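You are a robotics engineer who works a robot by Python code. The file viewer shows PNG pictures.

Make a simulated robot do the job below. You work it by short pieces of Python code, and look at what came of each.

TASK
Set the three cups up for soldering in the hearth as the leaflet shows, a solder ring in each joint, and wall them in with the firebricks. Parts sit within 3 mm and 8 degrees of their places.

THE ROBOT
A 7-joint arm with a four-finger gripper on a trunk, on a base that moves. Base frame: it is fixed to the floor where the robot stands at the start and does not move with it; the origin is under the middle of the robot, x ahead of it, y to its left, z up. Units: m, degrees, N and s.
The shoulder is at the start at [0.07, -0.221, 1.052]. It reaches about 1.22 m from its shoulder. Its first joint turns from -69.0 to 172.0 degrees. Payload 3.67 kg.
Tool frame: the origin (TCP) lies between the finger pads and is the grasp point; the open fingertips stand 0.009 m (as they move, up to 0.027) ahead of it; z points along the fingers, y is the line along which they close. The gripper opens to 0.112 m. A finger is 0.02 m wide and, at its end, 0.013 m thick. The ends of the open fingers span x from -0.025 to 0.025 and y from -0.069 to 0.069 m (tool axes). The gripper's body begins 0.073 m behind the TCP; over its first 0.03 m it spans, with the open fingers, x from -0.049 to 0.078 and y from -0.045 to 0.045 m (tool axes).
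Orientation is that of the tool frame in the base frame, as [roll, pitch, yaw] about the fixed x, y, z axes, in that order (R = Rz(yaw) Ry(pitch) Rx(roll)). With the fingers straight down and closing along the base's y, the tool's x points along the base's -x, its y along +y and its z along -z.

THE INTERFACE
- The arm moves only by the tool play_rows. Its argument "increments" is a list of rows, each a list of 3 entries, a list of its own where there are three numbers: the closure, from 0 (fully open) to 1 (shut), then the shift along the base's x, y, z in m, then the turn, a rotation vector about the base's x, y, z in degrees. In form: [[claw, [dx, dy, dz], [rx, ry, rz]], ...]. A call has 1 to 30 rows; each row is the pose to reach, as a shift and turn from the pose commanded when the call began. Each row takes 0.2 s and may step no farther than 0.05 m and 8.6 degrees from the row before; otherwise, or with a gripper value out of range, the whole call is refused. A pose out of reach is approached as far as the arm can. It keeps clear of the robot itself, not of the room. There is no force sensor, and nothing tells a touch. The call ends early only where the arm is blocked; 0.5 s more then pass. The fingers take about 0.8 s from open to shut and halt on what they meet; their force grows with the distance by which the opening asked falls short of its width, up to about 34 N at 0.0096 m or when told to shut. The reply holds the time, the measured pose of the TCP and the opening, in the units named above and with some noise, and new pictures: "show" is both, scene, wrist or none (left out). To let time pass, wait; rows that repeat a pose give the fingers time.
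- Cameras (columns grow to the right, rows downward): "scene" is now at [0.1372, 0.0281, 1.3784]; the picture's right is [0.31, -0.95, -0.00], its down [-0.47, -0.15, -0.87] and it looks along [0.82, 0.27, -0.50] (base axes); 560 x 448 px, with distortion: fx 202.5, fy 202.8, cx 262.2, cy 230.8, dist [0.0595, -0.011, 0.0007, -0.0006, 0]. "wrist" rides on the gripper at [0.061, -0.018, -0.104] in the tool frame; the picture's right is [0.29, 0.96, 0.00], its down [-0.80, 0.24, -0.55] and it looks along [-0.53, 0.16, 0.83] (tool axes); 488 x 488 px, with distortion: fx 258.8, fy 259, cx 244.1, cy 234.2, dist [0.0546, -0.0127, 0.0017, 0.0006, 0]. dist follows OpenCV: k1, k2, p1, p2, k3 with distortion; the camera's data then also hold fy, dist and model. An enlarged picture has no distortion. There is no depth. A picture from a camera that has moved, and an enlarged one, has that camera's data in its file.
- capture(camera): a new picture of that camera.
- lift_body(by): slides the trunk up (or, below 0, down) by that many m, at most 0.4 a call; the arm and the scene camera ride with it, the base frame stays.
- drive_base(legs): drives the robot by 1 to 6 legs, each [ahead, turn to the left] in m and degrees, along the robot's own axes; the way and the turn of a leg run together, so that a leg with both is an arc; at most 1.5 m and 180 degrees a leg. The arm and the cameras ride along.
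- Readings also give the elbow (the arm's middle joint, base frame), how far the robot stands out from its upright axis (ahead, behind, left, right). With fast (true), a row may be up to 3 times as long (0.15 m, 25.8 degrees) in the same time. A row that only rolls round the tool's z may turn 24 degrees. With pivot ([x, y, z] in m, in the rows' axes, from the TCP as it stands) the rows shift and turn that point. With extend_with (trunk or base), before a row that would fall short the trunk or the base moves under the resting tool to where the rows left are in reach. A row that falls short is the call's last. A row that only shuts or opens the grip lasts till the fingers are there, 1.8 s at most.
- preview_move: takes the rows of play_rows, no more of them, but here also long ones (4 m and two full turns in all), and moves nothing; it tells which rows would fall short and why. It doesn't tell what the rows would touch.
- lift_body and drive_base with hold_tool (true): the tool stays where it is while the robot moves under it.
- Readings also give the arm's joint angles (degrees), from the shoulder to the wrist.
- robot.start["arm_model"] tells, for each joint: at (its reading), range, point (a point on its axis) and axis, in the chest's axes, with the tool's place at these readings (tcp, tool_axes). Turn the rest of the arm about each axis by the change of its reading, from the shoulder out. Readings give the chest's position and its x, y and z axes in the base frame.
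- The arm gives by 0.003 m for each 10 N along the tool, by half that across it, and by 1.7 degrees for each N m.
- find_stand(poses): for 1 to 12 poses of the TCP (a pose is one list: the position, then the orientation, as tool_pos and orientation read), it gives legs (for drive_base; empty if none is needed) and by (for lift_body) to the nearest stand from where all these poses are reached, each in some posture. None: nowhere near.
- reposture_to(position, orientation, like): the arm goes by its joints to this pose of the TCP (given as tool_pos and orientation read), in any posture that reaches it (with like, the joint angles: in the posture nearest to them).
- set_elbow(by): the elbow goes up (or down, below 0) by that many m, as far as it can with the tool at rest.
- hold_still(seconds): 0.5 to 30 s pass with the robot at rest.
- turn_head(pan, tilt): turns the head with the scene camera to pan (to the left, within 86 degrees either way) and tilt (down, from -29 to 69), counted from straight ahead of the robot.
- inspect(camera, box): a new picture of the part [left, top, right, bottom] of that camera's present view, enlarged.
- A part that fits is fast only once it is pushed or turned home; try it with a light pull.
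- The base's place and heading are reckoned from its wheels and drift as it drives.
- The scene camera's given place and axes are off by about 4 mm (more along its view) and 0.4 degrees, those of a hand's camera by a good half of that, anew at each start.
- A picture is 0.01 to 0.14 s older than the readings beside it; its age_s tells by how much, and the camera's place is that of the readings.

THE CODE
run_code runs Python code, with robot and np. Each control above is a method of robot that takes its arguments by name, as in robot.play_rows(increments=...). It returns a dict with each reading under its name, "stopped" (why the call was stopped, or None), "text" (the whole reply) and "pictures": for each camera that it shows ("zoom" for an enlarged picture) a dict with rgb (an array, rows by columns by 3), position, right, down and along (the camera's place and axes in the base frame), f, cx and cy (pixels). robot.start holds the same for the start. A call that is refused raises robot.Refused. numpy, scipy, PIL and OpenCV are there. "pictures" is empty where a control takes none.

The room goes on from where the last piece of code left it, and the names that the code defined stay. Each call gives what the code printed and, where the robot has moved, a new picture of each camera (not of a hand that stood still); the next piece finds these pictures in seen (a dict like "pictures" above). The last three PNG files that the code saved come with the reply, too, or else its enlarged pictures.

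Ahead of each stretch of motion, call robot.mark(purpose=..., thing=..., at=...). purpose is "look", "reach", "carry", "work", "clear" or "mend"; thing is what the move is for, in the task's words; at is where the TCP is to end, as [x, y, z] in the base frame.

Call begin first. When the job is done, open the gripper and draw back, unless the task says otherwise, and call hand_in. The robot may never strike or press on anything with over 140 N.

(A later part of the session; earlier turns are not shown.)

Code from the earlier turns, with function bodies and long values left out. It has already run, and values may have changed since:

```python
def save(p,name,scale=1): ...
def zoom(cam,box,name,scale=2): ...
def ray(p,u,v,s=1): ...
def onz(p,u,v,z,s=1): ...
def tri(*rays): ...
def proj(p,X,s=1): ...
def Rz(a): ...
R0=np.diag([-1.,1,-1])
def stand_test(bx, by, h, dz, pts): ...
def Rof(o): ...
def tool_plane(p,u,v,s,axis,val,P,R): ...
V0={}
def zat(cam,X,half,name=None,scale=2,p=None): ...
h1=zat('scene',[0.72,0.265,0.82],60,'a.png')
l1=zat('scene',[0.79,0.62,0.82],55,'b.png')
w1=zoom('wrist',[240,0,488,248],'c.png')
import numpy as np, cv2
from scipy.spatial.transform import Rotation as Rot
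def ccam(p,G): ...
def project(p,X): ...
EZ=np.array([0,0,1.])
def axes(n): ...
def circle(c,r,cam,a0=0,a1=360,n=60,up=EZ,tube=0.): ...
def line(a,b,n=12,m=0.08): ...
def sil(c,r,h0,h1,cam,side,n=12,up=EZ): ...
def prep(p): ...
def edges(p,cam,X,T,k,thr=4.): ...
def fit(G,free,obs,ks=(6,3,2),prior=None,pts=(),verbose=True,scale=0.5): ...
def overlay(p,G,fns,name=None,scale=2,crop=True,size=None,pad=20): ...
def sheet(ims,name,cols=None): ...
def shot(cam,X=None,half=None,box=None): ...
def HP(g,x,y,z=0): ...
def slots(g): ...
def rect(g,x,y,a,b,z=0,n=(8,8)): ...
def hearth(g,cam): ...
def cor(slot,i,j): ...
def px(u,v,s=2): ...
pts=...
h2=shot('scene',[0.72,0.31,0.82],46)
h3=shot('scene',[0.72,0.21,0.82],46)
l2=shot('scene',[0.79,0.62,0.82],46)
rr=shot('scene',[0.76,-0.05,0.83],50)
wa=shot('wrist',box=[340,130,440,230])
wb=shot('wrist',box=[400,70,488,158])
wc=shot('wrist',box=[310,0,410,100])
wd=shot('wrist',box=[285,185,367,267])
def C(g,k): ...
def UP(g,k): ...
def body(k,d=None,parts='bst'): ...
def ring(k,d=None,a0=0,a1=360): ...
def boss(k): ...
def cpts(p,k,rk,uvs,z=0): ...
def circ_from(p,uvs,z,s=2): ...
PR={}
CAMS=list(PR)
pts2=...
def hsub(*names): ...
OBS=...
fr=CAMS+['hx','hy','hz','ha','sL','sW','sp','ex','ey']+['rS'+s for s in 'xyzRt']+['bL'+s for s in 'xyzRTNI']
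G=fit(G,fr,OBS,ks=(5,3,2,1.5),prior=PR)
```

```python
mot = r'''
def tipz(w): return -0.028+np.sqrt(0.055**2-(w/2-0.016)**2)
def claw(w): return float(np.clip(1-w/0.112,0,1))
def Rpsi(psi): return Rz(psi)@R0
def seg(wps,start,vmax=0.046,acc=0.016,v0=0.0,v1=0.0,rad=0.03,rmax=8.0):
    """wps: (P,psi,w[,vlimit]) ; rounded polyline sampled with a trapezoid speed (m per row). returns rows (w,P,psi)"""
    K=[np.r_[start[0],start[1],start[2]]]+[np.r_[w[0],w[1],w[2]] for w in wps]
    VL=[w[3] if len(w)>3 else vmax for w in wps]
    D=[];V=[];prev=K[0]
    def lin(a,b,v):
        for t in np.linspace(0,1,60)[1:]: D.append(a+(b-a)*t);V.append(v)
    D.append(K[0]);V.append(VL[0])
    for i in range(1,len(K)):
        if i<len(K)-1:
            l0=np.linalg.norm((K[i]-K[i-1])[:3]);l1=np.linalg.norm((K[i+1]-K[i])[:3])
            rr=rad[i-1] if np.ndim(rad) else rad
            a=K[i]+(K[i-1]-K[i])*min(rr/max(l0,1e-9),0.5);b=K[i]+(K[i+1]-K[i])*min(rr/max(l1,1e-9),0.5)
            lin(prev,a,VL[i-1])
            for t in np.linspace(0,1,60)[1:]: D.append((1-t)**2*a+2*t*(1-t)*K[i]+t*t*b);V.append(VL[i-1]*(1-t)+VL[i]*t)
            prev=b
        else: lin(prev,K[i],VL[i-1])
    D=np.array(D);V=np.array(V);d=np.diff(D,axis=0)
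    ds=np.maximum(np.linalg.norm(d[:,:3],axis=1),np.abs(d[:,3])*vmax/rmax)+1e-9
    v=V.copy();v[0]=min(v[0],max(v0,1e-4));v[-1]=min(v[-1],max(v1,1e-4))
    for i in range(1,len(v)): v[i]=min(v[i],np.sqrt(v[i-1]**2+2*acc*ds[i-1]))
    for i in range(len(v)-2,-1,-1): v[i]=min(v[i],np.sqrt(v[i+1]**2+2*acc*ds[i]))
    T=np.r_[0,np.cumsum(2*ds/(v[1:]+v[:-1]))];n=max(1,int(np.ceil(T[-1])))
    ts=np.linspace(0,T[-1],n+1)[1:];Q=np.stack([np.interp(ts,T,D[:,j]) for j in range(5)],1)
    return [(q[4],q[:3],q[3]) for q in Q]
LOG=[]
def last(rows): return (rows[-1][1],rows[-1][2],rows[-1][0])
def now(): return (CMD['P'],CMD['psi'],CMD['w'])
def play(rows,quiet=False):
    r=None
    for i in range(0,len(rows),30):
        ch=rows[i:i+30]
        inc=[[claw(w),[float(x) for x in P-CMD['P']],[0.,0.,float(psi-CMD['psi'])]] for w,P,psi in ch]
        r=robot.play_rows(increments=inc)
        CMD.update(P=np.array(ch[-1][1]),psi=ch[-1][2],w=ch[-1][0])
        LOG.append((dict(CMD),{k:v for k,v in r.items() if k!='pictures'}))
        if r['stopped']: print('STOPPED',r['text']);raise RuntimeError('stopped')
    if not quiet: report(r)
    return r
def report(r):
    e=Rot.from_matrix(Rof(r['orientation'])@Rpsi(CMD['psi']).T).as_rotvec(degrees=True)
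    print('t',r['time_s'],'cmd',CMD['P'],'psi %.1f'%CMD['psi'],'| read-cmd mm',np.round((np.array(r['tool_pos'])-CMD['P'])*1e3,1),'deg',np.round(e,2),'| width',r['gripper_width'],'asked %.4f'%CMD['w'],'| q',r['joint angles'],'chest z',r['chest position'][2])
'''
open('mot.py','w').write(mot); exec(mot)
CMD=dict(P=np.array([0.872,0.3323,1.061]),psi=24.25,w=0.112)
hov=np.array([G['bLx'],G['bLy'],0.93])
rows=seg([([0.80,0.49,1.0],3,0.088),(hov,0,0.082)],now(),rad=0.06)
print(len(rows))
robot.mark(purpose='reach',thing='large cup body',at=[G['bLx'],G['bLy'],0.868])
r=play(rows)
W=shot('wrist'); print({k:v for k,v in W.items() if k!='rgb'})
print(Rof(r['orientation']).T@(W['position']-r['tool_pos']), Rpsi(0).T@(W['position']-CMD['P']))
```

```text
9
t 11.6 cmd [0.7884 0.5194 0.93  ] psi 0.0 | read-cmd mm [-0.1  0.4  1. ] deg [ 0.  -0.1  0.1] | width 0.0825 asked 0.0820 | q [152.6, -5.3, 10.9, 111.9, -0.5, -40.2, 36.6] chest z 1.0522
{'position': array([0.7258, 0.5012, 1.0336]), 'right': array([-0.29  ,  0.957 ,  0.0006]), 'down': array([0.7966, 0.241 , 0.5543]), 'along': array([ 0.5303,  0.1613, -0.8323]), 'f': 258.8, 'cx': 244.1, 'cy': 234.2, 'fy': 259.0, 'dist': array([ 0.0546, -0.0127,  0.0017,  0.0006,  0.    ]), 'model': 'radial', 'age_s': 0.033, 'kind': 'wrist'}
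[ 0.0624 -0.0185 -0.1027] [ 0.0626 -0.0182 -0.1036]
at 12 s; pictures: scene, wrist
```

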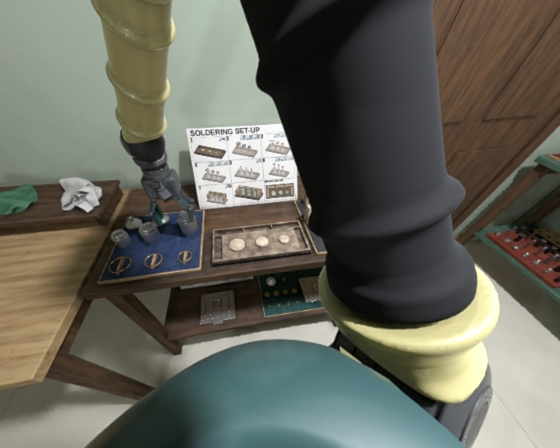

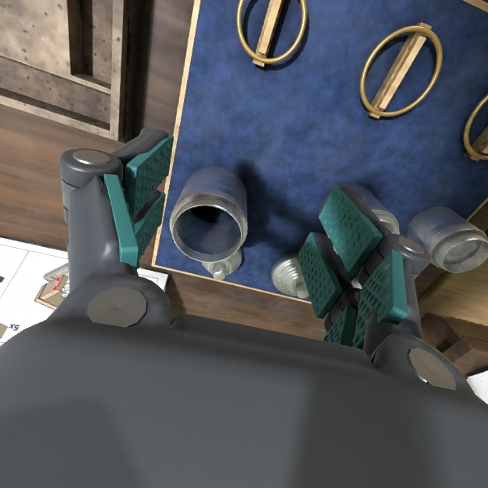

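```python
def tag(ps,i):
    for p in ps: p['id']=i
    return ps
a1=shot('wrist',C(G,'bL')+[0,0,.04],60); a2=shot('wrist',C(G,'rM'),55); a3=shot('wrist',box=[0,0,150,150]); a4=shot('wrist',C(G,'rS'),45); a5=shot('wrist',box=[400,190,488,278])
f1=shot('wrist',box=[105,125,235,255+20]); f2=shot('wrist',box=[285,175,425,325])
tag([a1,a2,a3,a4,a5],'1')
def vprior(i,sp=.0003,sr=.0008):
    d={'v%s_%d'%(i,j):(0,sp if j<3 else sr) for j in range(6)}; PR.update(d); return list(d)
# first bring the other scene-only parts into the calibrated frame
for k in('rM','rL'):
    G[k+'x']-=.002;G[k+'y']-=.0038;G[k+'z']=G['rSz'];G[k+'t']=.0015
    G=fit(G,[k+'x',k+'y',k+'R'],[(l2,ring(k))],ks=(4,2,1.5))
for k in('bM','bS'):
    G[k+'x']-=.003;G[k+'y']-=.0045;G[k+'z']=G['bLz']
    G=fit(G,[k+s for s in 'xyRTNI'],[(l2,body(k))],ks=(4,2,1.5))
for k in('oL','oM','oS'): G[k+'x']-=.0028;G[k+'y']-=.0035
G=fit(G,[k+s for k in('oL','oM','oS') for s in 'xyR']+['bossH'],[(p,boss(k)) for p in (h2,h3) for k in('oL','oM','oS')],ks=(3,2,1.5))
sheet([overlay(a1,G,[body('bL')],size=450),overlay(a2,G,[ring('rM')],size=450),overlay(a3,G,[hsub('SL')],size=450)],'a.png')
sheet([f1,f2],'b.png'); print(f1['rgb'].shape,f2['rgb'].shape)
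```

```text
rMx=704.52(0.13) rMy=608.48(0.10) rMR=24.60(0.07)
  median px, n: [(0.36, 99)]
rLx=706.45(0.13) rLy=703.62(0.11) rLR=28.64(0.07)
  median px, n: [(0.39, 93)]
bMx=813.54(0.26) bMy=632.83(0.16) bMR=25.94(0.12) bMT=56.06(0.42) bMN=22.14(0.35) bMI=20.84(0.32)
  median px, n: [(0.13, 103)]
bSx=806.13(0.23) bSy=721.11(0.18) bSR=21.90(0.11) bST=47.92(0.40) bSN=18.11(0.36) bSI=16.90(0.32)
  median px, n: [(0.14, 106)]
oLx=712.96(0.22) oLy=342.54(0.12) oLR=25.88(0.17) oMx=711.86(0.22) oMy=256.96(0.13) oMR=21.18(0.17) oSx=709.24(0.21) oSy=179.87(0.13) oSR=17.79(0.17) bossH=9.02(0.43)
  median px, n: [(0.14, 50), (0.15, 46), (0.12, 48), (0.11, 45), (0.18, 46), (0.14, 47)]
(488, 488, 3) (488, 488, 3)
at 12 s; pictures: a.png, b.png
```

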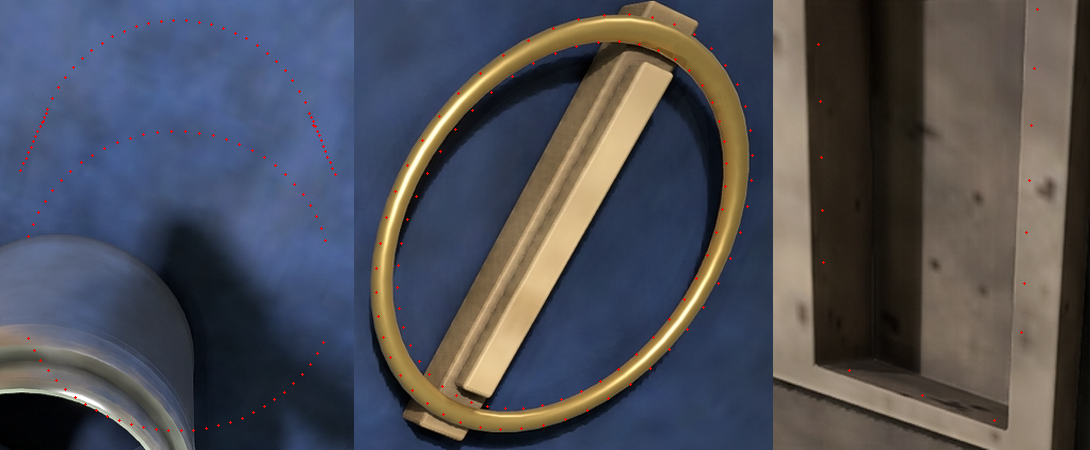

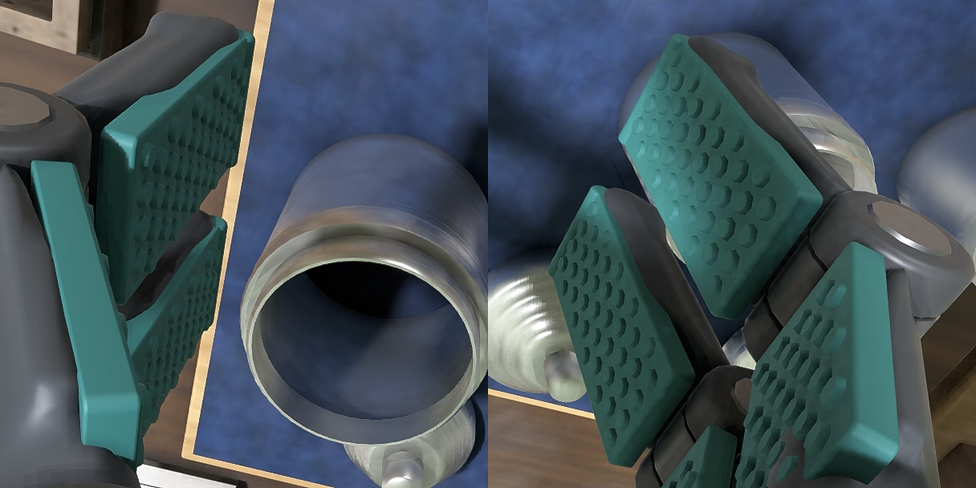

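```python
l3=shot('scene',[0.79,0.61,0.82],46)
a1=shot('wrist',box=[150,155,270,275]); a1['id']='1'
overlay(l3,G,[ring('rL'),ring('rM'),ring('rS')]+[body(k) for k in('bL','bM','bS')],'a.png',crop=False,scale=2)
save(a1,'b.png',1.5)
```

```text
at 12 s; pictures: a.png, b.png
```

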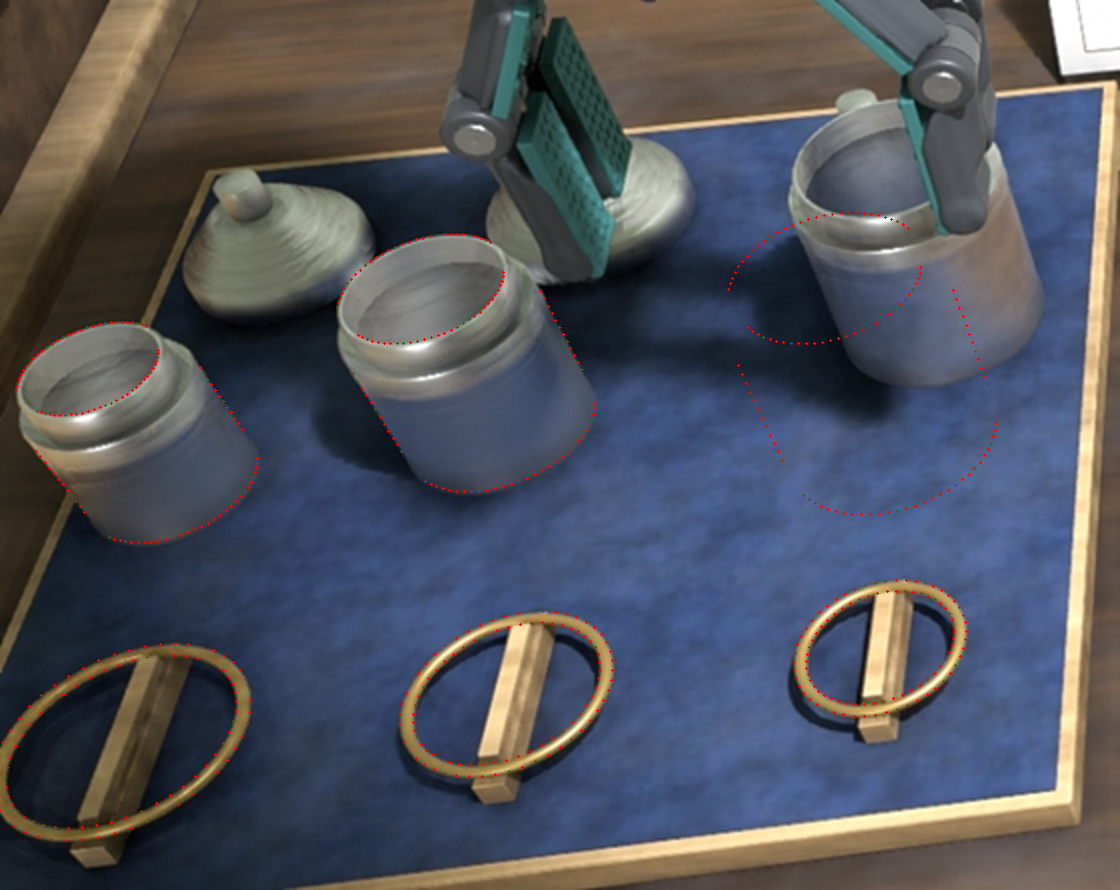

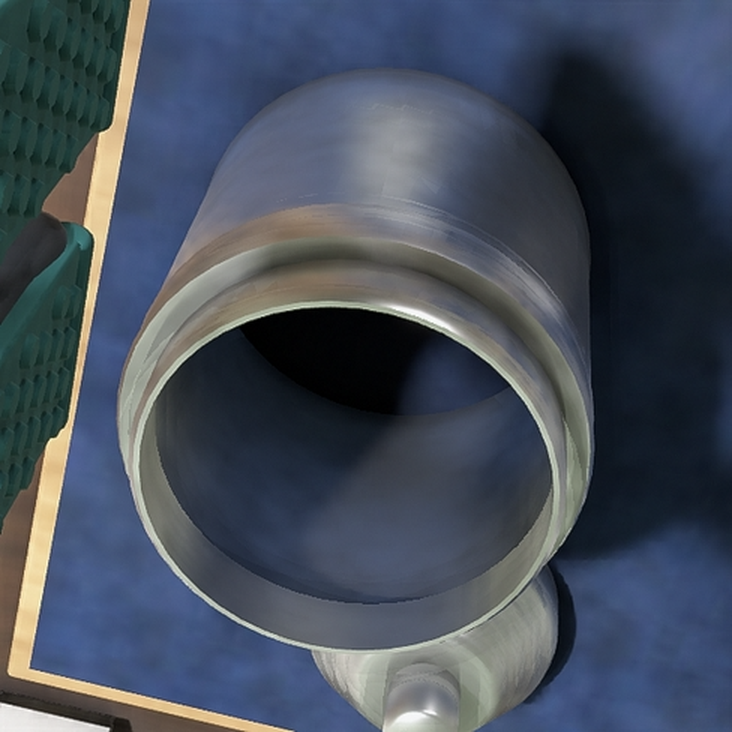

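```python
for s in 'xyz': G['bL0'+s]=G['bL'+s]
x,y,R=circ_from(a1,[(141,470),(200,340),(340,307),(480,350),(555,470)],G['bLz']+G['bLT'],1.5); print(x,y,R)
G['bLx'],G['bLy']=x,y
G=fit(G,['bLx','bLy'],[(a1,body('bL'))],ks=(6,3,2))
G=fit(G,['rMx','rMy','rMz'],[(a2,ring('rM')),(l2,ring('rM'))],ks=(8,5,3,2))
def tubefix(): pass
OBS=[(h1,hearth),(h2,hearth),(h3,hearth),(w1,hsub('B1','B2','SL')),(l2,ring('rS')),(wb,ring('rS')),(l2,body('bL0','bL')),(wa,body('bL0','bL')),
     (a1,body('bL')),(l3,body('bL',parts='bs')),(a2,ring('rM')),(l2,ring('rM')),(a4,ring('rS')),(a3,hsub('SL')),(l2,body('bS')),(a5,body('bS'))]
fr=CAMS+vprior('1')+['hx','hy','hz','ha','sL','sW','sp','ex','ey']+['rS'+s for s in 'xyzRt']+['rM'+s for s in 'xyzRt']+['bL'+s for s in 'xyzRTNI']+['bL0'+s for s in 'xyz']+['bS'+s for s in 'xyzRTNI']
G=fit(G,fr,OBS,ks=(10,6,3,2,1.5),prior=PR,verbose=2)
sheet([overlay(a1,G,[body('bL')],size=450),overlay(a5,G,[body('bS')],size=450),overlay(a3,G,[hsub('SL')],size=450)],'a.png')
```

```text
0.8375589733889016 0.5066282258284341 0.02532571376764477
bLx=837.47(0.05) bLy=506.50(0.04)
  median px, n: [(0.71, 112)]
rMx=704.94(0.03) rMy=607.43(0.07) rMz=818.44(0.13)
  median px, n: [(0.27, 98), (1.76, 96)]
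w0=0.16(0.99) s0=0.03(1.73) w1=-0.06(1.16) s1=-0.82(1.67) w2=-0.36(1.24) s2=2.25(1.74) w3=-2.94(1.01) s3=-3.55(1.47) w4=0.75(1.13) s4=5.27(1.53) w5=-2.00(1.56) s5=5.74(1.44) v1_0=-0.02(0.28) v1_1=-0.02(0.29) v1_2=-0.12(0.25) v1_3=0.04(0.66) v1_4=-0.40(0.71) v1_5=0.24(0.66) hx=730.25(1.10) hy=262.09(1.12) hz=821.54(1.50) ha=-22.90(1.99) sL=50.78(0.12) sW=12.85(0.04) sp=104.92(0.24) ex=-13.33(0.18) ey=142.84(0.28) rSx=702.84(1.07) rSy=512.15(1.03) rSz=819.58(1.51) rSR=20.52(0.04) rSt=1.46(0.01) rMx=704.88(1.07) rMy=606.85(1.04) rMz=819.80(1.52) rMR=24.49(0.05) rMt=1.47(0.01) bLx=836.73(0.92) bLy=506.59(0.90) bLz=808.89(1.53) bLR=29.73(0.06) bLT=64.72(0.24) bLN=25.80(0.14) bLI=24.75(0.09) bL0x=788.35(0.96) bL0y=518.22(0.94) bL0z=810.19(1.53) bSx=804.60(1.02) bSy=717.70(1.07) bSz=810.85(1.59) bSR=21.64(0.08) bST=48.96(0.21) bSN=17.61(0.14) bSI=17.57(0.11)
  median px, n: [(0.12, 170), (0.13, 126), (0.1, 115), (0.09, 80), (0.19, 100), (0.18, 100), (0.18, 111), (0.22, 110), (0.48, 106), (0.21, 49), (0.19, 98), (0.35, 99), (0.17, 66), (0.26, 15), (0.36, 106), (0.13, 75)]
at 12 s; pictures: a.png
```

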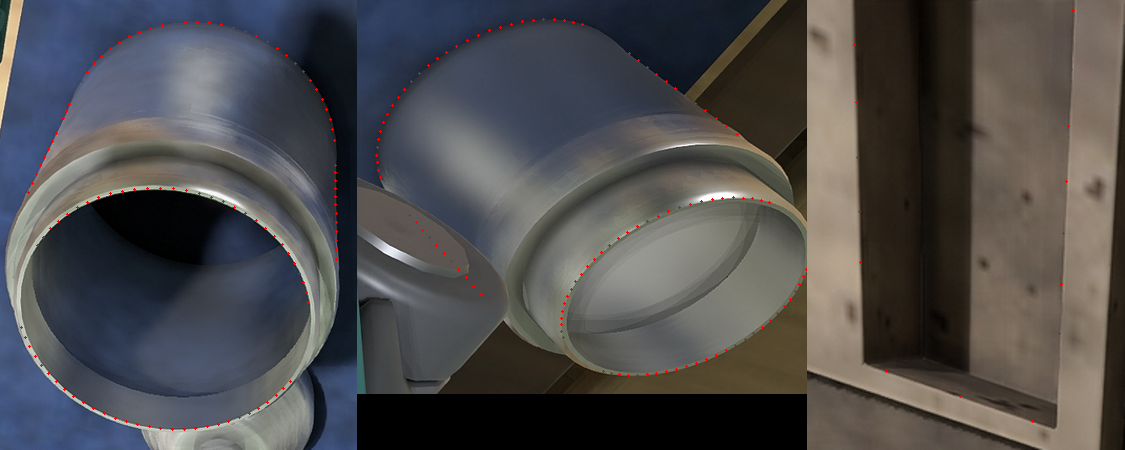

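```python
g=np.array([G['bLx']+.0008,G['bLy'],0.869])
robot.mark(purpose='reach',thing='large cup body',at=list(g))
r=play(seg([([g[0]-.004,g[1],0.908],0,0.080),(g,0,0.076,0.025)],now(),rad=0.02))
a6=shot('wrist',C(G,'bL')+[0,0,.045],100); a6['id']='2'
G2=fit(G,['bLx','bLy'],[(a6,body('bL'))],ks=(10,6,3,2))
W=shot('wrist'); print(Rof(r['orientation']).T@(W['position']-r['tool_pos']), Rpsi(0).T@(W['position']-CMD['P']))
overlay(a6,G2,[body('bL')],'a.png',size=800,crop=False)
```

```text
t 13.0 cmd [0.8375 0.5066 0.869 ] psi 0.0 | read-cmd mm [ 0.3  0.4 -0.3] deg [0.1 0.2 0.1] | width 0.0766 asked 0.0760 | q [144.6, -3.9, 7.7, 107.8, -2.0, -36.7, 34.2] chest z 1.0522
bLx=836.03(0.03) bLy=507.23(0.04)
  median px, n: [(0.41, 110)]
[ 0.0626 -0.0183 -0.102 ] [ 0.0619 -0.0182 -0.1019]
at 13 s; pictures: scene, wrist, a.png
```

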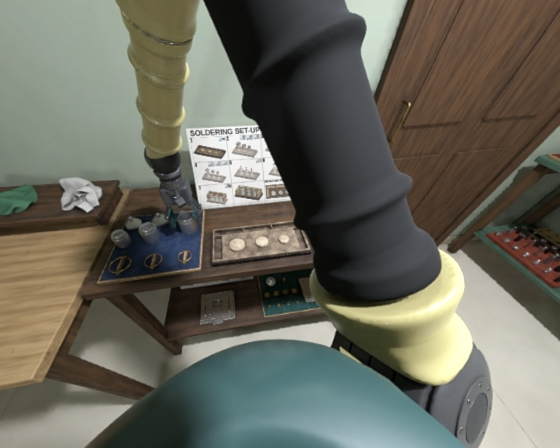

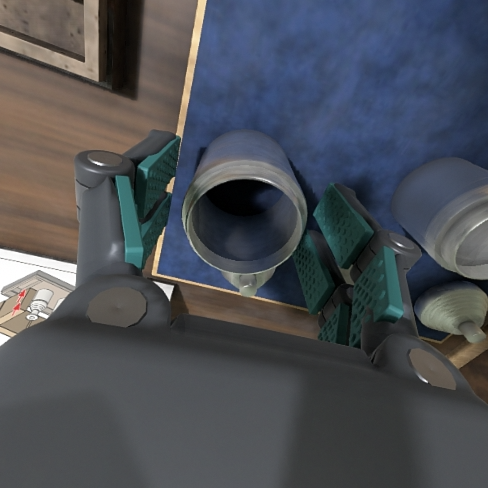

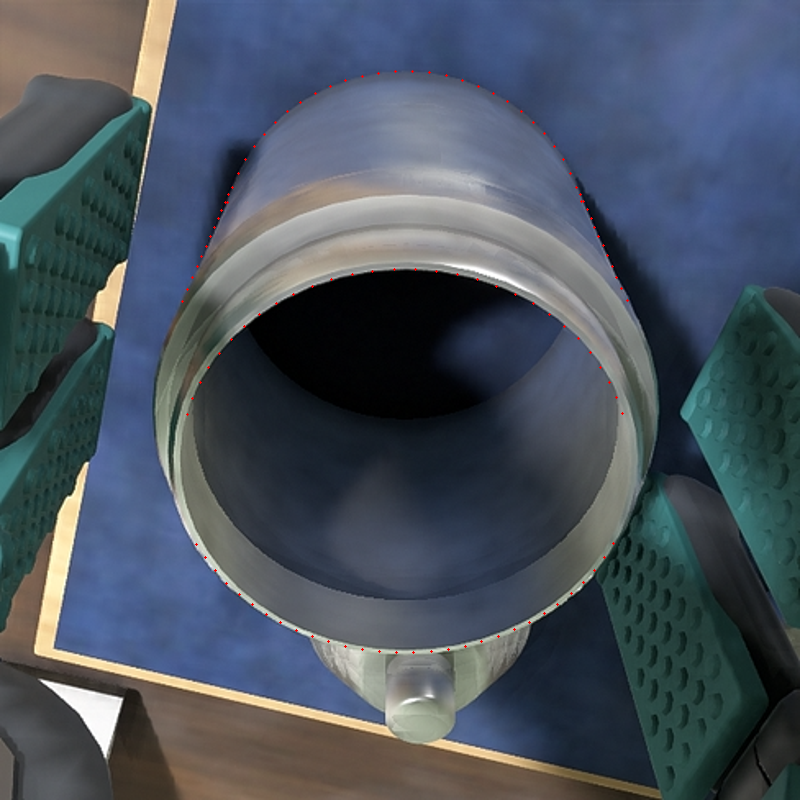

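```python
def body2(k,d=None,parts='bsihtn'):
    d=d or k
    def fn(g,cam):
        c=C(g,k);u=UP(g,k);o=[]
        if 'b' in parts: o+=[circle(c,g[d+'R'],cam,-55,55,24,u)]
        if 's' in parts: o+=[sil(c,g[d+'R'],0.004,g[d+'H']-0.004,cam,s,12,u) for s in(-1,1)]
        if 'i' in parts: o+=[circle(c,g[d+'B'],cam,150,210,16,u)]
        if 'h' in parts: o+=[circle(c+u*g[d+'H'],g[d+'R'],cam,-80,80,30,u)]
        if 't' in parts: o+=[circle(c+u*g[d+'T'],g[d+'N'],cam,115,245,30,u),circle(c+u*g[d+'T'],g[d+'I'],cam,-65,65,30,u)]
        if 'n' in parts: o+=[circle(c+u*g[d+'J'],g[d+'I'],cam,115,245,24,u)]
        return o
    return fn
G.update(bLB=.0275,bLH=.0575,bLJ=.056,bLN=.026,bLI=.0248,bLT=.065)
G2=dict(G2);G2.update({k:G[k] for k in('bLB','bLH','bLJ','bLN','bLI','bLT')})
G2=fit(G2,['bLx','bLy','bLB','bLH','bLJ'],[(a6,body2('bL'))],ks=(8,4,2))
G2=fit(G2,['bLx','bLy','bLB','bLH','bLJ','bLR','bLT','bLN','bLI'],[(a6,body2('bL'))],ks=(2,1.5))
G3=fit(G2,['bLx','bLy','bLz'],[(a1,body2('bL',parts='bsihn'))],ks=(8,4,2))
G3=fit(G3,['bLx','bLy','bLz'],[(a1,body2('bL'))],ks=(2,1.5))
print(G2['bLz'])
sheet([overlay(a6,G2,[body2('bL')],size=700),overlay(a1,G3,[body2('bL')],size=700)],'a.png')
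```

```text
bLx=835.93(0.03) bLy=507.22(0.03) bLB=29.15(0.09) bLH=57.40(0.20) bLJ=55.73(0.09)
  median px, n: [(0.34, 177)]
bLx=835.88(0.14) bLy=507.21(0.05) bLB=29.20(0.16) bLH=57.09(0.26) bLJ=55.72(0.28) bLR=29.58(0.09) bLT=65.22(0.32) bLN=25.67(0.19) bLI=24.85(0.09)
  median px, n: [(0.16, 177)]
bLx=836.07(0.09) bLy=506.56(0.03) bLz=810.16(0.15)
  median px, n: [(0.25, 107)]
bLx=836.10(0.07) bLy=506.54(0.03) bLz=810.13(0.12)
  median px, n: [(0.19, 162)]
0.8088934342685443
at 13 s; pictures: a.png
```

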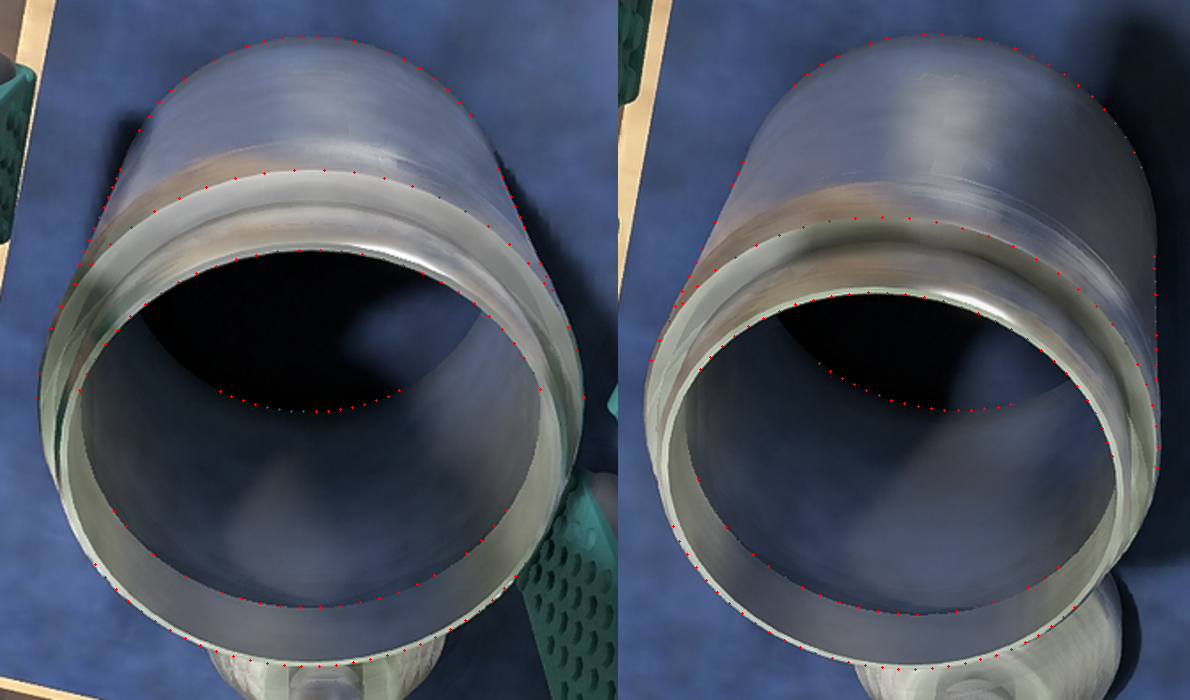

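```python
G.update({k:G2[k] for k in G2 if k.startswith('bL') and not k.startswith('bL0')})
G['bLz']=.8095;G['bLy']=.5068
G.update(bSH=G['bST']-.008,bSJ=G['bST']-.0095,bSI=.0169,bSN=.0178,bSB=.0212)
OBS=[(h1,hearth),(h2,hearth),(h3,hearth),(w1,hsub('B1','B2','SL')),(l2,ring('rS')),(wb,ring('rS')),(l2,body2('bL0','bL','bst')),(wa,body2('bL0','bL','bshtn')),
     (a1,body2('bL')),(a6,body2('bL')),(l3,body2('bL',parts='bs')),(a2,ring('rM')),(l2,ring('rM')),(a4,ring('rS')),(a3,hsub('SL'))]
fr=CAMS+vprior('1')+vprior('2')+['hx','hy','hz','ha','sL','sW','sp','ex','ey']+['rS'+s for s in 'xyzRt']+['rM'+s for s in 'xyzRt']+['bL'+s for s in 'xyzRTNIBHJ']+['bL0'+s for s in 'xyz']
import time;t0=time.time()
G=fit(G,fr,OBS,ks=(4,2.5,1.5),prior=PR,verbose=2);print(time.time()-t0)
```

```text
w0=0.12(0.93) s0=0.78(1.72) w1=-0.41(1.09) s1=-0.47(1.66) w2=-0.43(1.22) s2=1.09(1.63) w3=-2.99(0.88) s3=-4.25(1.58) w4=1.08(1.07) s4=4.66(1.62) w5=-2.39(1.50) s5=4.88(1.46) v1_0=-0.23(0.23) v1_1=0.33(0.23) v1_2=-0.48(0.19) v1_3=0.24(0.64) v1_4=-0.01(0.64) v1_5=0.22(0.64) v2_0=0.18(0.22) v2_1=-0.30(0.22) v2_2=0.42(0.23) v2_3=-0.04(0.68) v2_4=-0.34(0.65) v2_5=-0.15(0.79) hx=729.98(0.98) hy=261.80(1.05) hz=820.53(1.45) ha=-21.83(1.98) sL=50.89(0.11) sW=12.88(0.04) sp=105.15(0.21) ex=-13.47(0.17) ey=143.18(0.25) rSx=702.18(0.94) rSy=512.45(0.99) rSz=818.57(1.45) rSR=20.58(0.04) rSt=1.46(0.01) rMx=704.18(0.95) rMy=607.42(1.01) rMz=818.72(1.46) rMR=24.56(0.05) rMt=1.48(0.01) bLx=836.07(0.82) bLy=506.90(0.84) bLz=808.75(1.45) bLR=29.73(0.05) bLT=65.29(0.19) bLN=25.77(0.10) bLI=24.97(0.07) bLB=29.16(0.11) bLH=56.94(0.17) bLJ=55.69(0.17) bL0x=787.89(0.86) bL0y=518.63(0.89) bL0z=808.85(1.47)
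  median px, n: [(0.13, 170), (0.13, 126), (0.1, 115), (0.08, 80), (0.19, 100), (0.18, 100), (0.12, 108), (0.19, 158), (0.21, 161), (0.18, 177), (0.14, 47), (0.2, 98), (0.35, 99), (0.2, 66), (0.17, 15)]
29.292496919631958
at 13 s; pictures: none, as the robot has not moved
```

```python
G=fit(G,[k+s for k in('oL','oM','oS') for s in 'xyR']+['bossH'],[(p,boss(k)) for p in (h2,h3) for k in('oL','oM','oS')],ks=(3,2,1.5))
def hold(w,n,st=None):
    st=st or now(); return [(w,np.array(st[0]),st[1])]*n
def campos(): return np.array(shot('wrist')['position'])
rows=hold(0.051,2)
r=play(rows)
b0=shot('wrist',C(G,'bL')+[0,0,.045],100)
G2=fit(G,['bLx','bLy','bLz'],[(b0,body2('bL',parts='bihtn'))],ks=(8,4,2,1.5))
print('body in tool-from-camera', C(G2,'bL')-ccam(b0,G)['position'], 'vs cmd',C(G2,'bL')-CMD['P'])
```

```text
oLx=712.92(0.22) oLy=342.26(0.13) oLR=25.83(0.17) oMx=711.79(0.22) oMy=256.81(0.13) oMR=21.16(0.17) oSx=709.16(0.21) oSy=179.89(0.13) oSR=17.79(0.17) bossH=8.89(0.44)
  median px, n: [(0.16, 50), (0.13, 47), (0.14, 48), (0.11, 45), (0.18, 47), (0.14, 47)]
t 13.8 cmd [0.8375 0.5066 0.869 ] psi 0.0 | read-cmd mm [-1.2 -0.2 -0.5] deg [0.1 0.2 0.2] | width 0.058 asked 0.0510 | q [144.7, -4.0, 7.7, 108.0, -2.0, -36.6, 34.2] chest z 1.0522
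bLx=835.20(0.04) bLy=507.12(0.03) bLz=809.21(0.08)
  median px, n: [(0.19, 152)]
body in tool-from-camera [ 0.0615  0.0191 -0.1627] vs cmd [-0.0023  0.0005 -0.0598]
at 14 s; pictures: scene, wrist, 081_zoom.png
```

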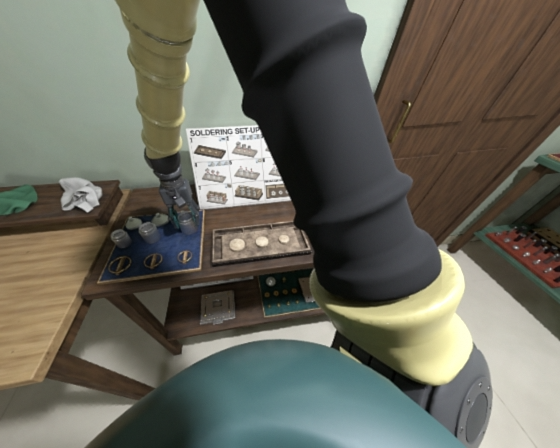

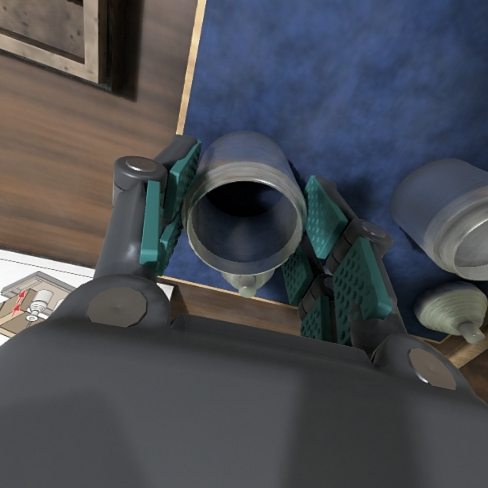

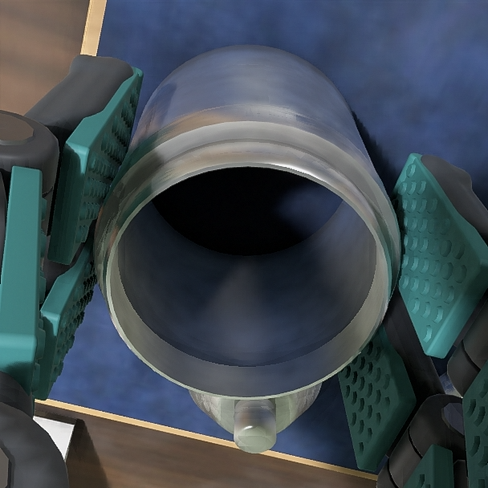

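```python
off=C(G2,'bL')-CMD['P']; off[:2]=[-.0012,.0006]
t=np.array([G['oLx'],G['oLy'],G['hz']])-off
robot.mark(purpose='carry',thing='large cup body to the large boss in the hearth',at=list(t))
P=CMD['P'];w=CMD['w']
r=play(seg([(P+[0,0,.045],0,w),(t+[0,0,.036],0,w),(t+[0,0,.021],0,w,.015)],now(),rad=[.025,.012]))
def held(k,k0,p0,G0,p):
    """carry the in-hand pose of part k from picture p0 to picture p"""
    c0=ccam(p0,G0);c1=ccam(p,G);A0=np.stack([c0['right'],c0['down'],c0['along']],1);A1=np.stack([c1['right'],c1['down'],c1['along']],1)
    X=c1['position']+A1@A0.T@(C(G0,k0)-c0['position']);u=A1@A0.T@UP(G0,k0)
    return {k+'x':X[0],k+'y':X[1],k+'z':X[2],k+'a':u[0]/u[2],k+'b':u[1]/u[2]}
b1=shot('wrist',CMD['P']+[0,0,-.015],100)
G2={**G,**held('bL','bL',b0,G2,b1)}
G2=fit(G2,['bLx','bLy','bLz','bLa','bLb'],[(b1,body2('bL',parts='bihtn'))],ks=(8,4,2,1.5))
b2=shot('wrist',box=[0,0,488,330]); s1=shot('scene',[G['oLx'],G['oLy']-.03,.84],46)
sheet([overlay(b1,G2,[body2('bL',parts='bihtn'),boss('oL')],size=650,crop=False),overlay(s1,G2,[body2('bL',parts='bs'),boss('oL'),boss('oM')],size=650)],'a.png')
```

```text
t 16.0 cmd [0.7141 0.3417 0.9013] psi 0.0 | read-cmd mm [-0.6  0.2 -0.5] deg [0.1 0.2 0.2] | width 0.058 asked 0.0510 | q [160.8, 2.5, 0.7, 133.2, -5.4, -27.9, 28.7] chest z 1.0522
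bLx=714.33(0.07) bLy=341.81(0.10) bLz=841.92(0.09) bLa=3.68(0.94) bLb=-0.20(1.69)
  median px, n: [(0.21, 134)]
at 16 s; pictures: scene, wrist, a.png
```

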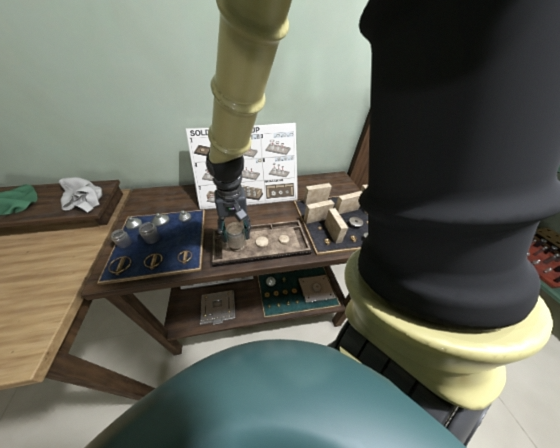

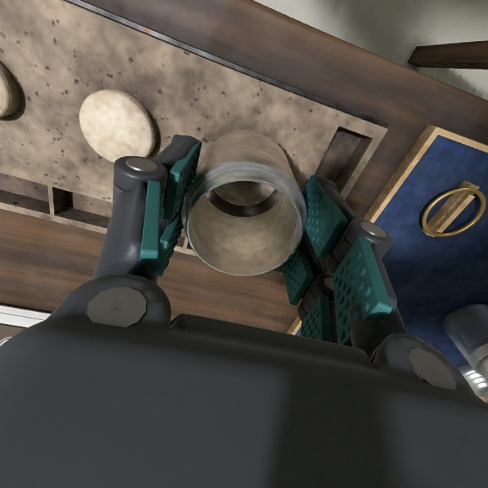

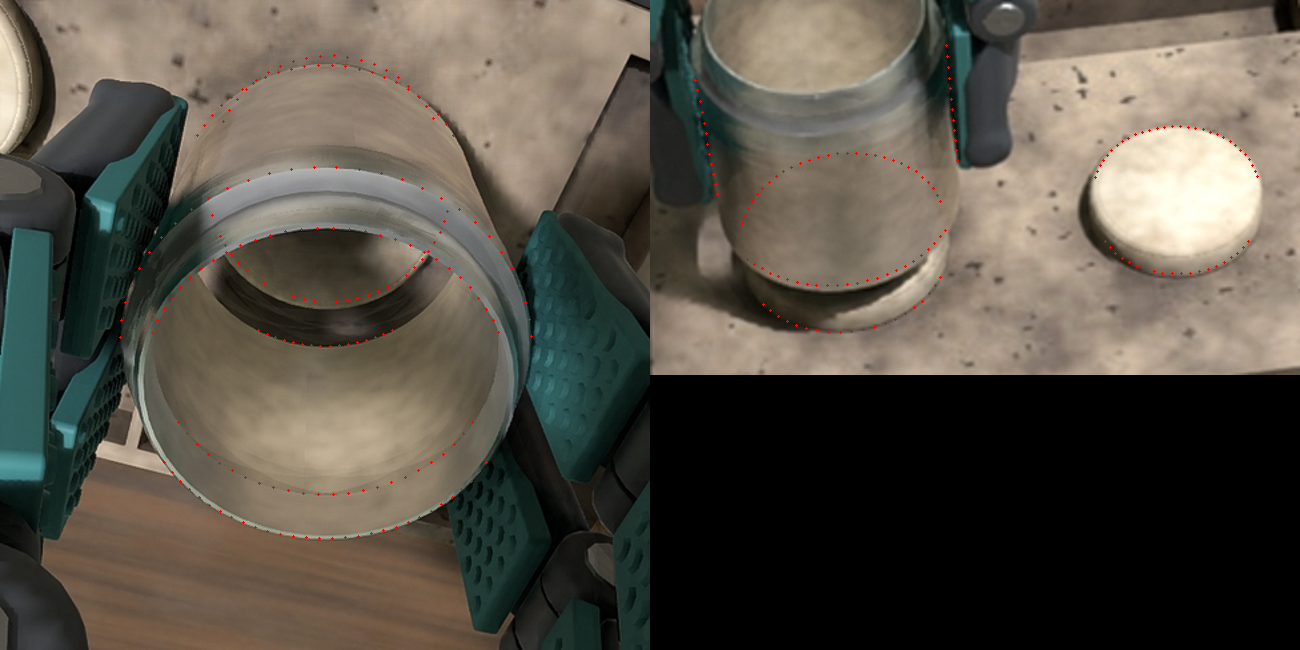

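```python
b3=shot('wrist',[G['oMx'],G['oMy'],G['hz']+.005],55); b4=shot('wrist',[G['oLx']+.02,G['oLy'],G['hz']+.009],50); b5=shot('wrist',box=[0,150,110,260]); b6=shot('wrist',box=[300,100,410,210]); b7=shot('wrist',box=[0,40,90,130])
tag([b1,b2,b3,b4,b5,b6,b7],'3')
sheet([b3,b4,b7],'a.png')
```

```text
at 16 s; pictures: a.png
```

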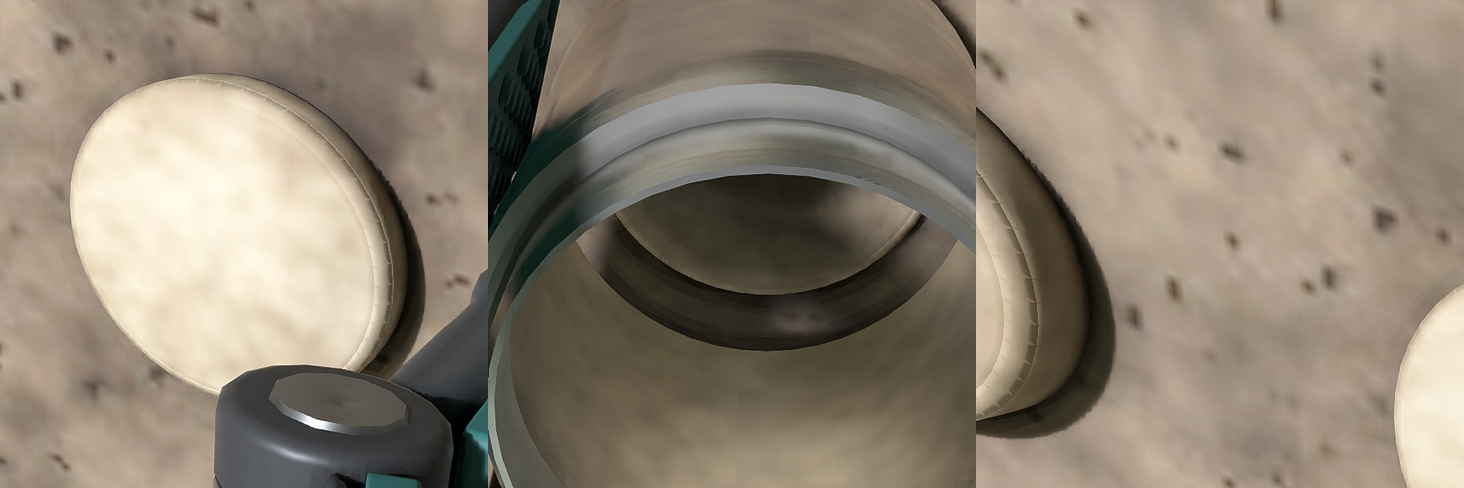

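```python
def boss(k,far=(100,260),near=(-60,60),top=None):
    def fn(g,cam):
        c=np.array([g[k+'x'],g[k+'y'],g['hz']]);o=[]
        if far: o.append(circle(c+EZ*g['bossH'],g[k+'R'],cam,*far,30))
        if near: o.append(circle(c,g[k+'R'],cam,*near,20))
        if top: o.append(circle(c+EZ*g['bossH'],g[k+'R'],cam,*top,20))
        return o
    return fn
def tealmask(p,grow=5):
    im=p['rgb'].astype(float);m=(im[...,1]>im[...,0]*1.45+4)&(im[...,1]>im[...,2]*0.85)&(im[...,2]>im[...,0]*1.2)
    p['mask']=cv2.dilate(cv2.morphologyEx(m.astype(np.uint8),cv2.MORPH_OPEN,np.ones((3,3))),np.ones((2*grow+1,)*2))>0
v3=vprior('3',.002,.002)
G['v3_0']=-.0013
G['oMR']=.0218;G['oSR']=.0178;G['oLR']=.0258;G['bossH']=.008
def only(fn,idx): return lambda g,cam:[c for i,c in enumerate(fn(g,cam)) if i in idx]
ob=[(b3,boss('oM',far=(90,230),near=(-70,30),top=(-60,40))),(b4,boss('oL',far=(140,220),near=None)),(b5,hsub('B2','B3')),(b6,only(hsub('SL'),(0,2,3))),(b7,boss('oS',far=None,near=(-40,40),top=(-30,30)))]
G=fit(G,v3[:3],ob,ks=(12,8,4),prior=PR,verbose=2)
ob2=[(p,boss(k,near=(-10,60))) for p in (h2,h3) for k in('oL','oM','oS')]
G=fit(G,v3+[k+s for k in('oL','oM','oS') for s in 'xyR']+['bossH'],ob+ob2,ks=(4,2.5,1.5),prior=PR,verbose=2)
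sheet([overlay(p,G,[f],size=400,crop=False) for p,f in ob],'a.png',3)
for i in range(3): G2['bL'+'xyz'[i]]+=G['v3_%d'%i]
G2={**G,**{k:G2[k] for k in('bLx','bLy','bLz','bLa','bLb')}}
G2=fit(G2,['bLx','bLy','bLz','bLa','bLb'],[(b1,body2('bL',parts='bihtn')),(b4,body2('bL',parts='iht'))],ks=(4,2,1.5))
G3=fit(G2,['bLx','bLy'],[(s1,body2('bL',parts='b'))],ks=(3,2,1.5))
```

```text
v3_0=-1.14(0.04) v3_1=-0.56(0.04) v3_2=-0.83(0.07)
  median px, n: [(1.5, 66), (2.38, 22), (0.52, 24), (3.24, 15), (1.46, 31)]
v3_0=-0.79(0.27) v3_1=0.17(0.35) v3_2=-1.42(0.20) v3_3=-1.93(1.42) v3_4=-1.17(1.37) v3_5=-2.40(0.92) oLx=714.27(0.09) oLy=342.05(0.08) oLR=25.80(0.07) oMx=712.06(0.08) oMy=256.71(0.09) oMR=21.85(0.03) oSx=709.83(0.09) oSy=179.86(0.10) oSR=18.32(0.08) bossH=7.55(0.08)
  median px, n: [(0.26, 59), (0.13, 30), (0.2, 23), (0.46, 5), (0.64, 31), (0.12, 50), (0.31, 50), (0.24, 50), (0.13, 46), (0.39, 50), (0.22, 50)]
bLx=713.93(0.06) bLy=341.62(0.08) bLz=840.40(0.09) bLa=1.07(0.62) bLb=1.16(1.23)
  median px, n: [(0.2, 129), (0.23, 48)]
bLx=714.04(0.16) bLy=342.15(0.27)
  median px, n: [(0.06, 24)]
at 16 s; pictures: a.png
```

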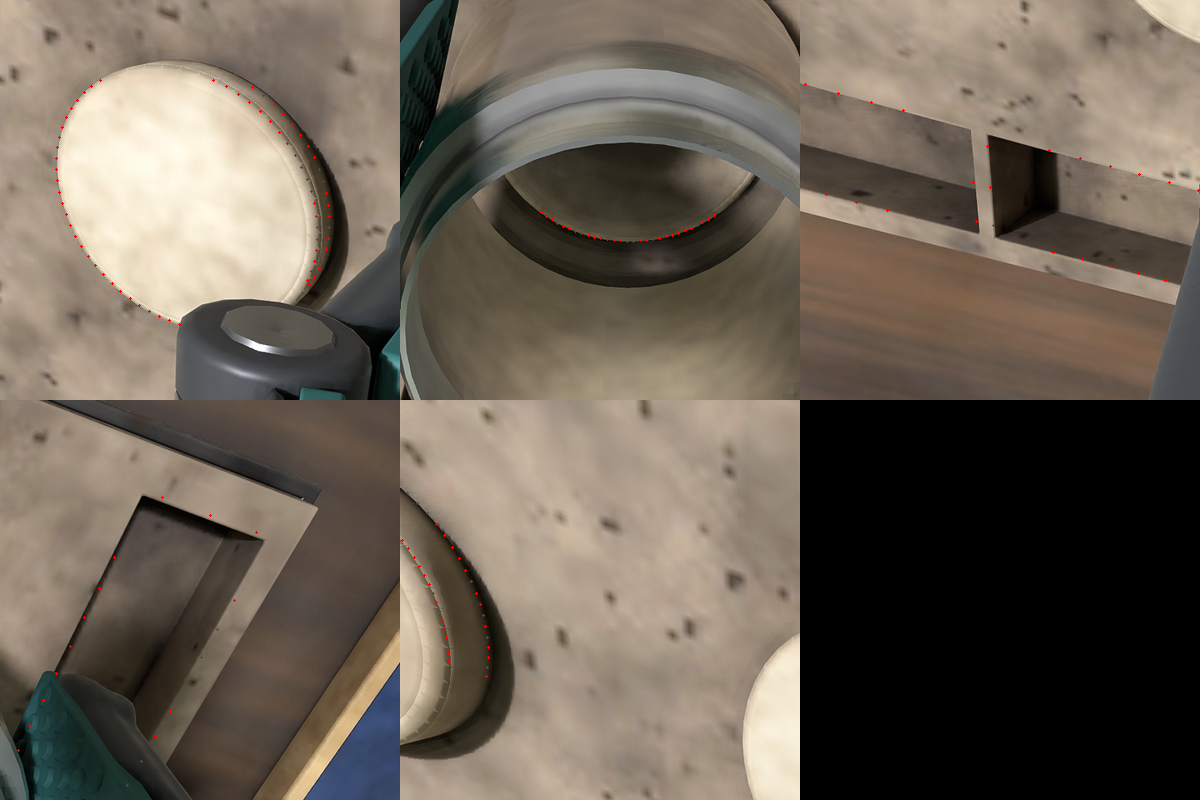

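```python
s=400/488
p3=[(b6,cor('SL',-1,-1),px(142,95,s),1),(b6,cor('SL',-1,1),px(263,141,s),1),(b5,cor('B3',-1,1),px(171,128,s),1),(b5,cor('B3',1,1),px(179,232,s),1),(b5,cor('B2',-1,-1),px(188,135,s),1),(b5,cor('B2',1,-1),px(196,237,s),1)]
G=fit(G,v3,[],ks=(1,),pts=p3,prior=PR,verbose=2)
for p,f,uv,sg in p3: print(np.round(project(ccam(p,G),f(G))[0]-uv,1),end=' ')
print()
G=fit(G,v3,ob[2:4],ks=(4,2),pts=p3,prior=PR,verbose=2)
sheet([overlay(p,G,[f],size=400,crop=False) for p,f in ob],'a.png',3)
```

```text
v3_0=-1.31(0.36) v3_1=-0.07(0.46) v3_2=0.21(0.23) v3_3=0.55(1.82) v3_4=0.34(1.87) v3_5=-0.50(0.75)
  median px, n: []
[-0.7  0.2] [0.7 0. ] [-0.5  0.8] [0.5 1. ] [ 0.3 -1.9] [-0.1 -0. ] 
v3_0=-1.17(0.33) v3_1=0.08(0.41) v3_2=0.02(0.21) v3_3=-0.15(1.63) v3_4=0.96(1.74) v3_5=-1.12(0.59)
  median px, n: [(0.45, 24), (0.86, 16)]
at 16 s; pictures: a.png
```

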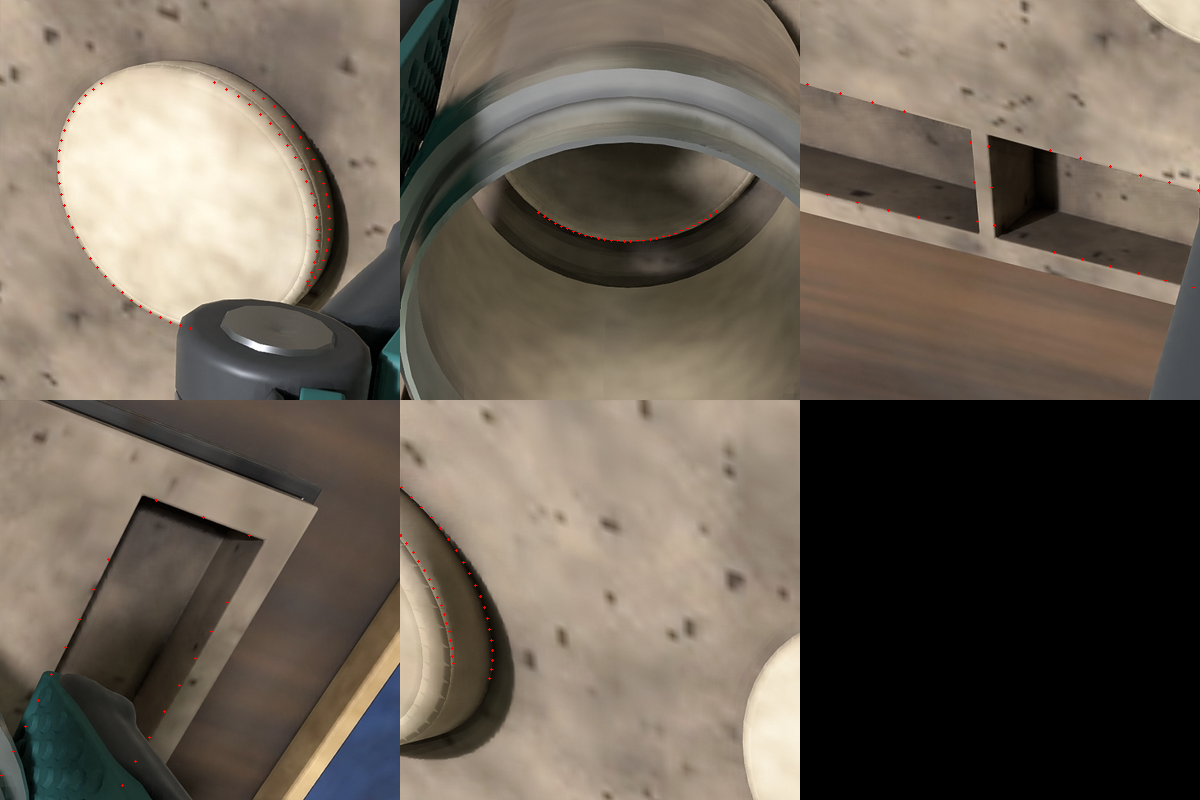

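```python
G=fit(G,[k+s for k in('oL','oM','oS') for s in 'xyR']+['bossH'],[ob[0],ob[1],ob[4]]+ob2,ks=(8,4,2.5,1.5),prior=PR)
G2={**G,**{k:G2[k] for k in('bLx','bLy','bLz','bLa','bLb')}};G2['bLz']+=.0014;G2['bLx']-=.0004
G2=fit(G2,['bLx','bLy','bLz','bLa','bLb'],[(b1,body2('bL',parts='bihtn')),(b4,body2('bL',parts='iht'))],ks=(4,2,1.5))
d=np.array([G['oLx'],G['oLy'],G['hz']])-C(G2,'bL');print('move',d*1e3)
assert np.hypot(*d[:2])<.002 and -.024<d[2]<-.019
P=CMD['P'];w=CMD['w']
r=play(seg([(P+[d[0],d[1],-.008],0,w,.012),(P+d+[0,0,-.0003],0,w,.008)],now(),rad=.004,acc=.008))
s2=shot('scene',[G['oLx'],G['oLy']-.03,.84],46); b8=shot('wrist',CMD['P']+[0,0,-.015],100)
G3={**G,**held('bL','bL',b1,G2,b8)}
G3=fit(G3,['bLx','bLy','bLz','bLa','bLb'],[(b8,body2('bL',parts='bhtn'))],ks=(8,4,2,1.5))
G4={**G3,'bLz':G['hz']};G4=fit(G4,['bLx','bLy'],[(s2,body2('bL',parts='b'))],ks=(3,2,1.5))
sheet([overlay(b8,G3,[body2('bL',parts='bhtn')],size=500,crop=False),overlay(s2,G4,[body2('bL',parts='bst')],size=500,pad=40)],'a.png')
```

```text
oLx=713.98(0.07) oLy=342.37(0.08) oLR=25.77(0.06) oMx=711.48(0.04) oMy=257.01(0.03) oMR=22.19(0.02) oSx=709.77(0.06) oSy=179.97(0.08) oSR=18.13(0.06) bossH=8.00(0.06)
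  median px, n: [(0.2, 65), (0.13, 30), (0.25, 30), (0.23, 50), (0.43, 50), (0.22, 50), (0.24, 46), (0.45, 49), (0.24, 50)]
bLx=713.18(0.06) bLy=341.89(0.08) bLz=841.74(0.09) bLa=3.19(0.62) bLb=-0.58(1.23)
  median px, n: [(0.2, 129), (0.23, 48)]
move [  0.7959   0.4753 -21.2173]
t 17.0 cmd [0.7149 0.3421 0.8798] psi 0.0 | read-cmd mm [-0.4  0.5  0.4] deg [0.1 0.2 0.2] | width 0.058 asked 0.0510 | q [158.4, 2.2, 0.6, 133.5, -5.4, -25.0, 28.7] chest z 1.0523
bLx=713.96(0.07) bLy=344.10(0.11) bLz=820.55(0.08) bLa=2.72(1.14) bLb=-0.68(1.94)
  median px, n: [(0.16, 126)]
bLx=712.79(0.17) bLy=342.50(0.30)
  median px, n: [(0.19, 22)]
at 17 s; pictures: scene, wrist, a.png
```

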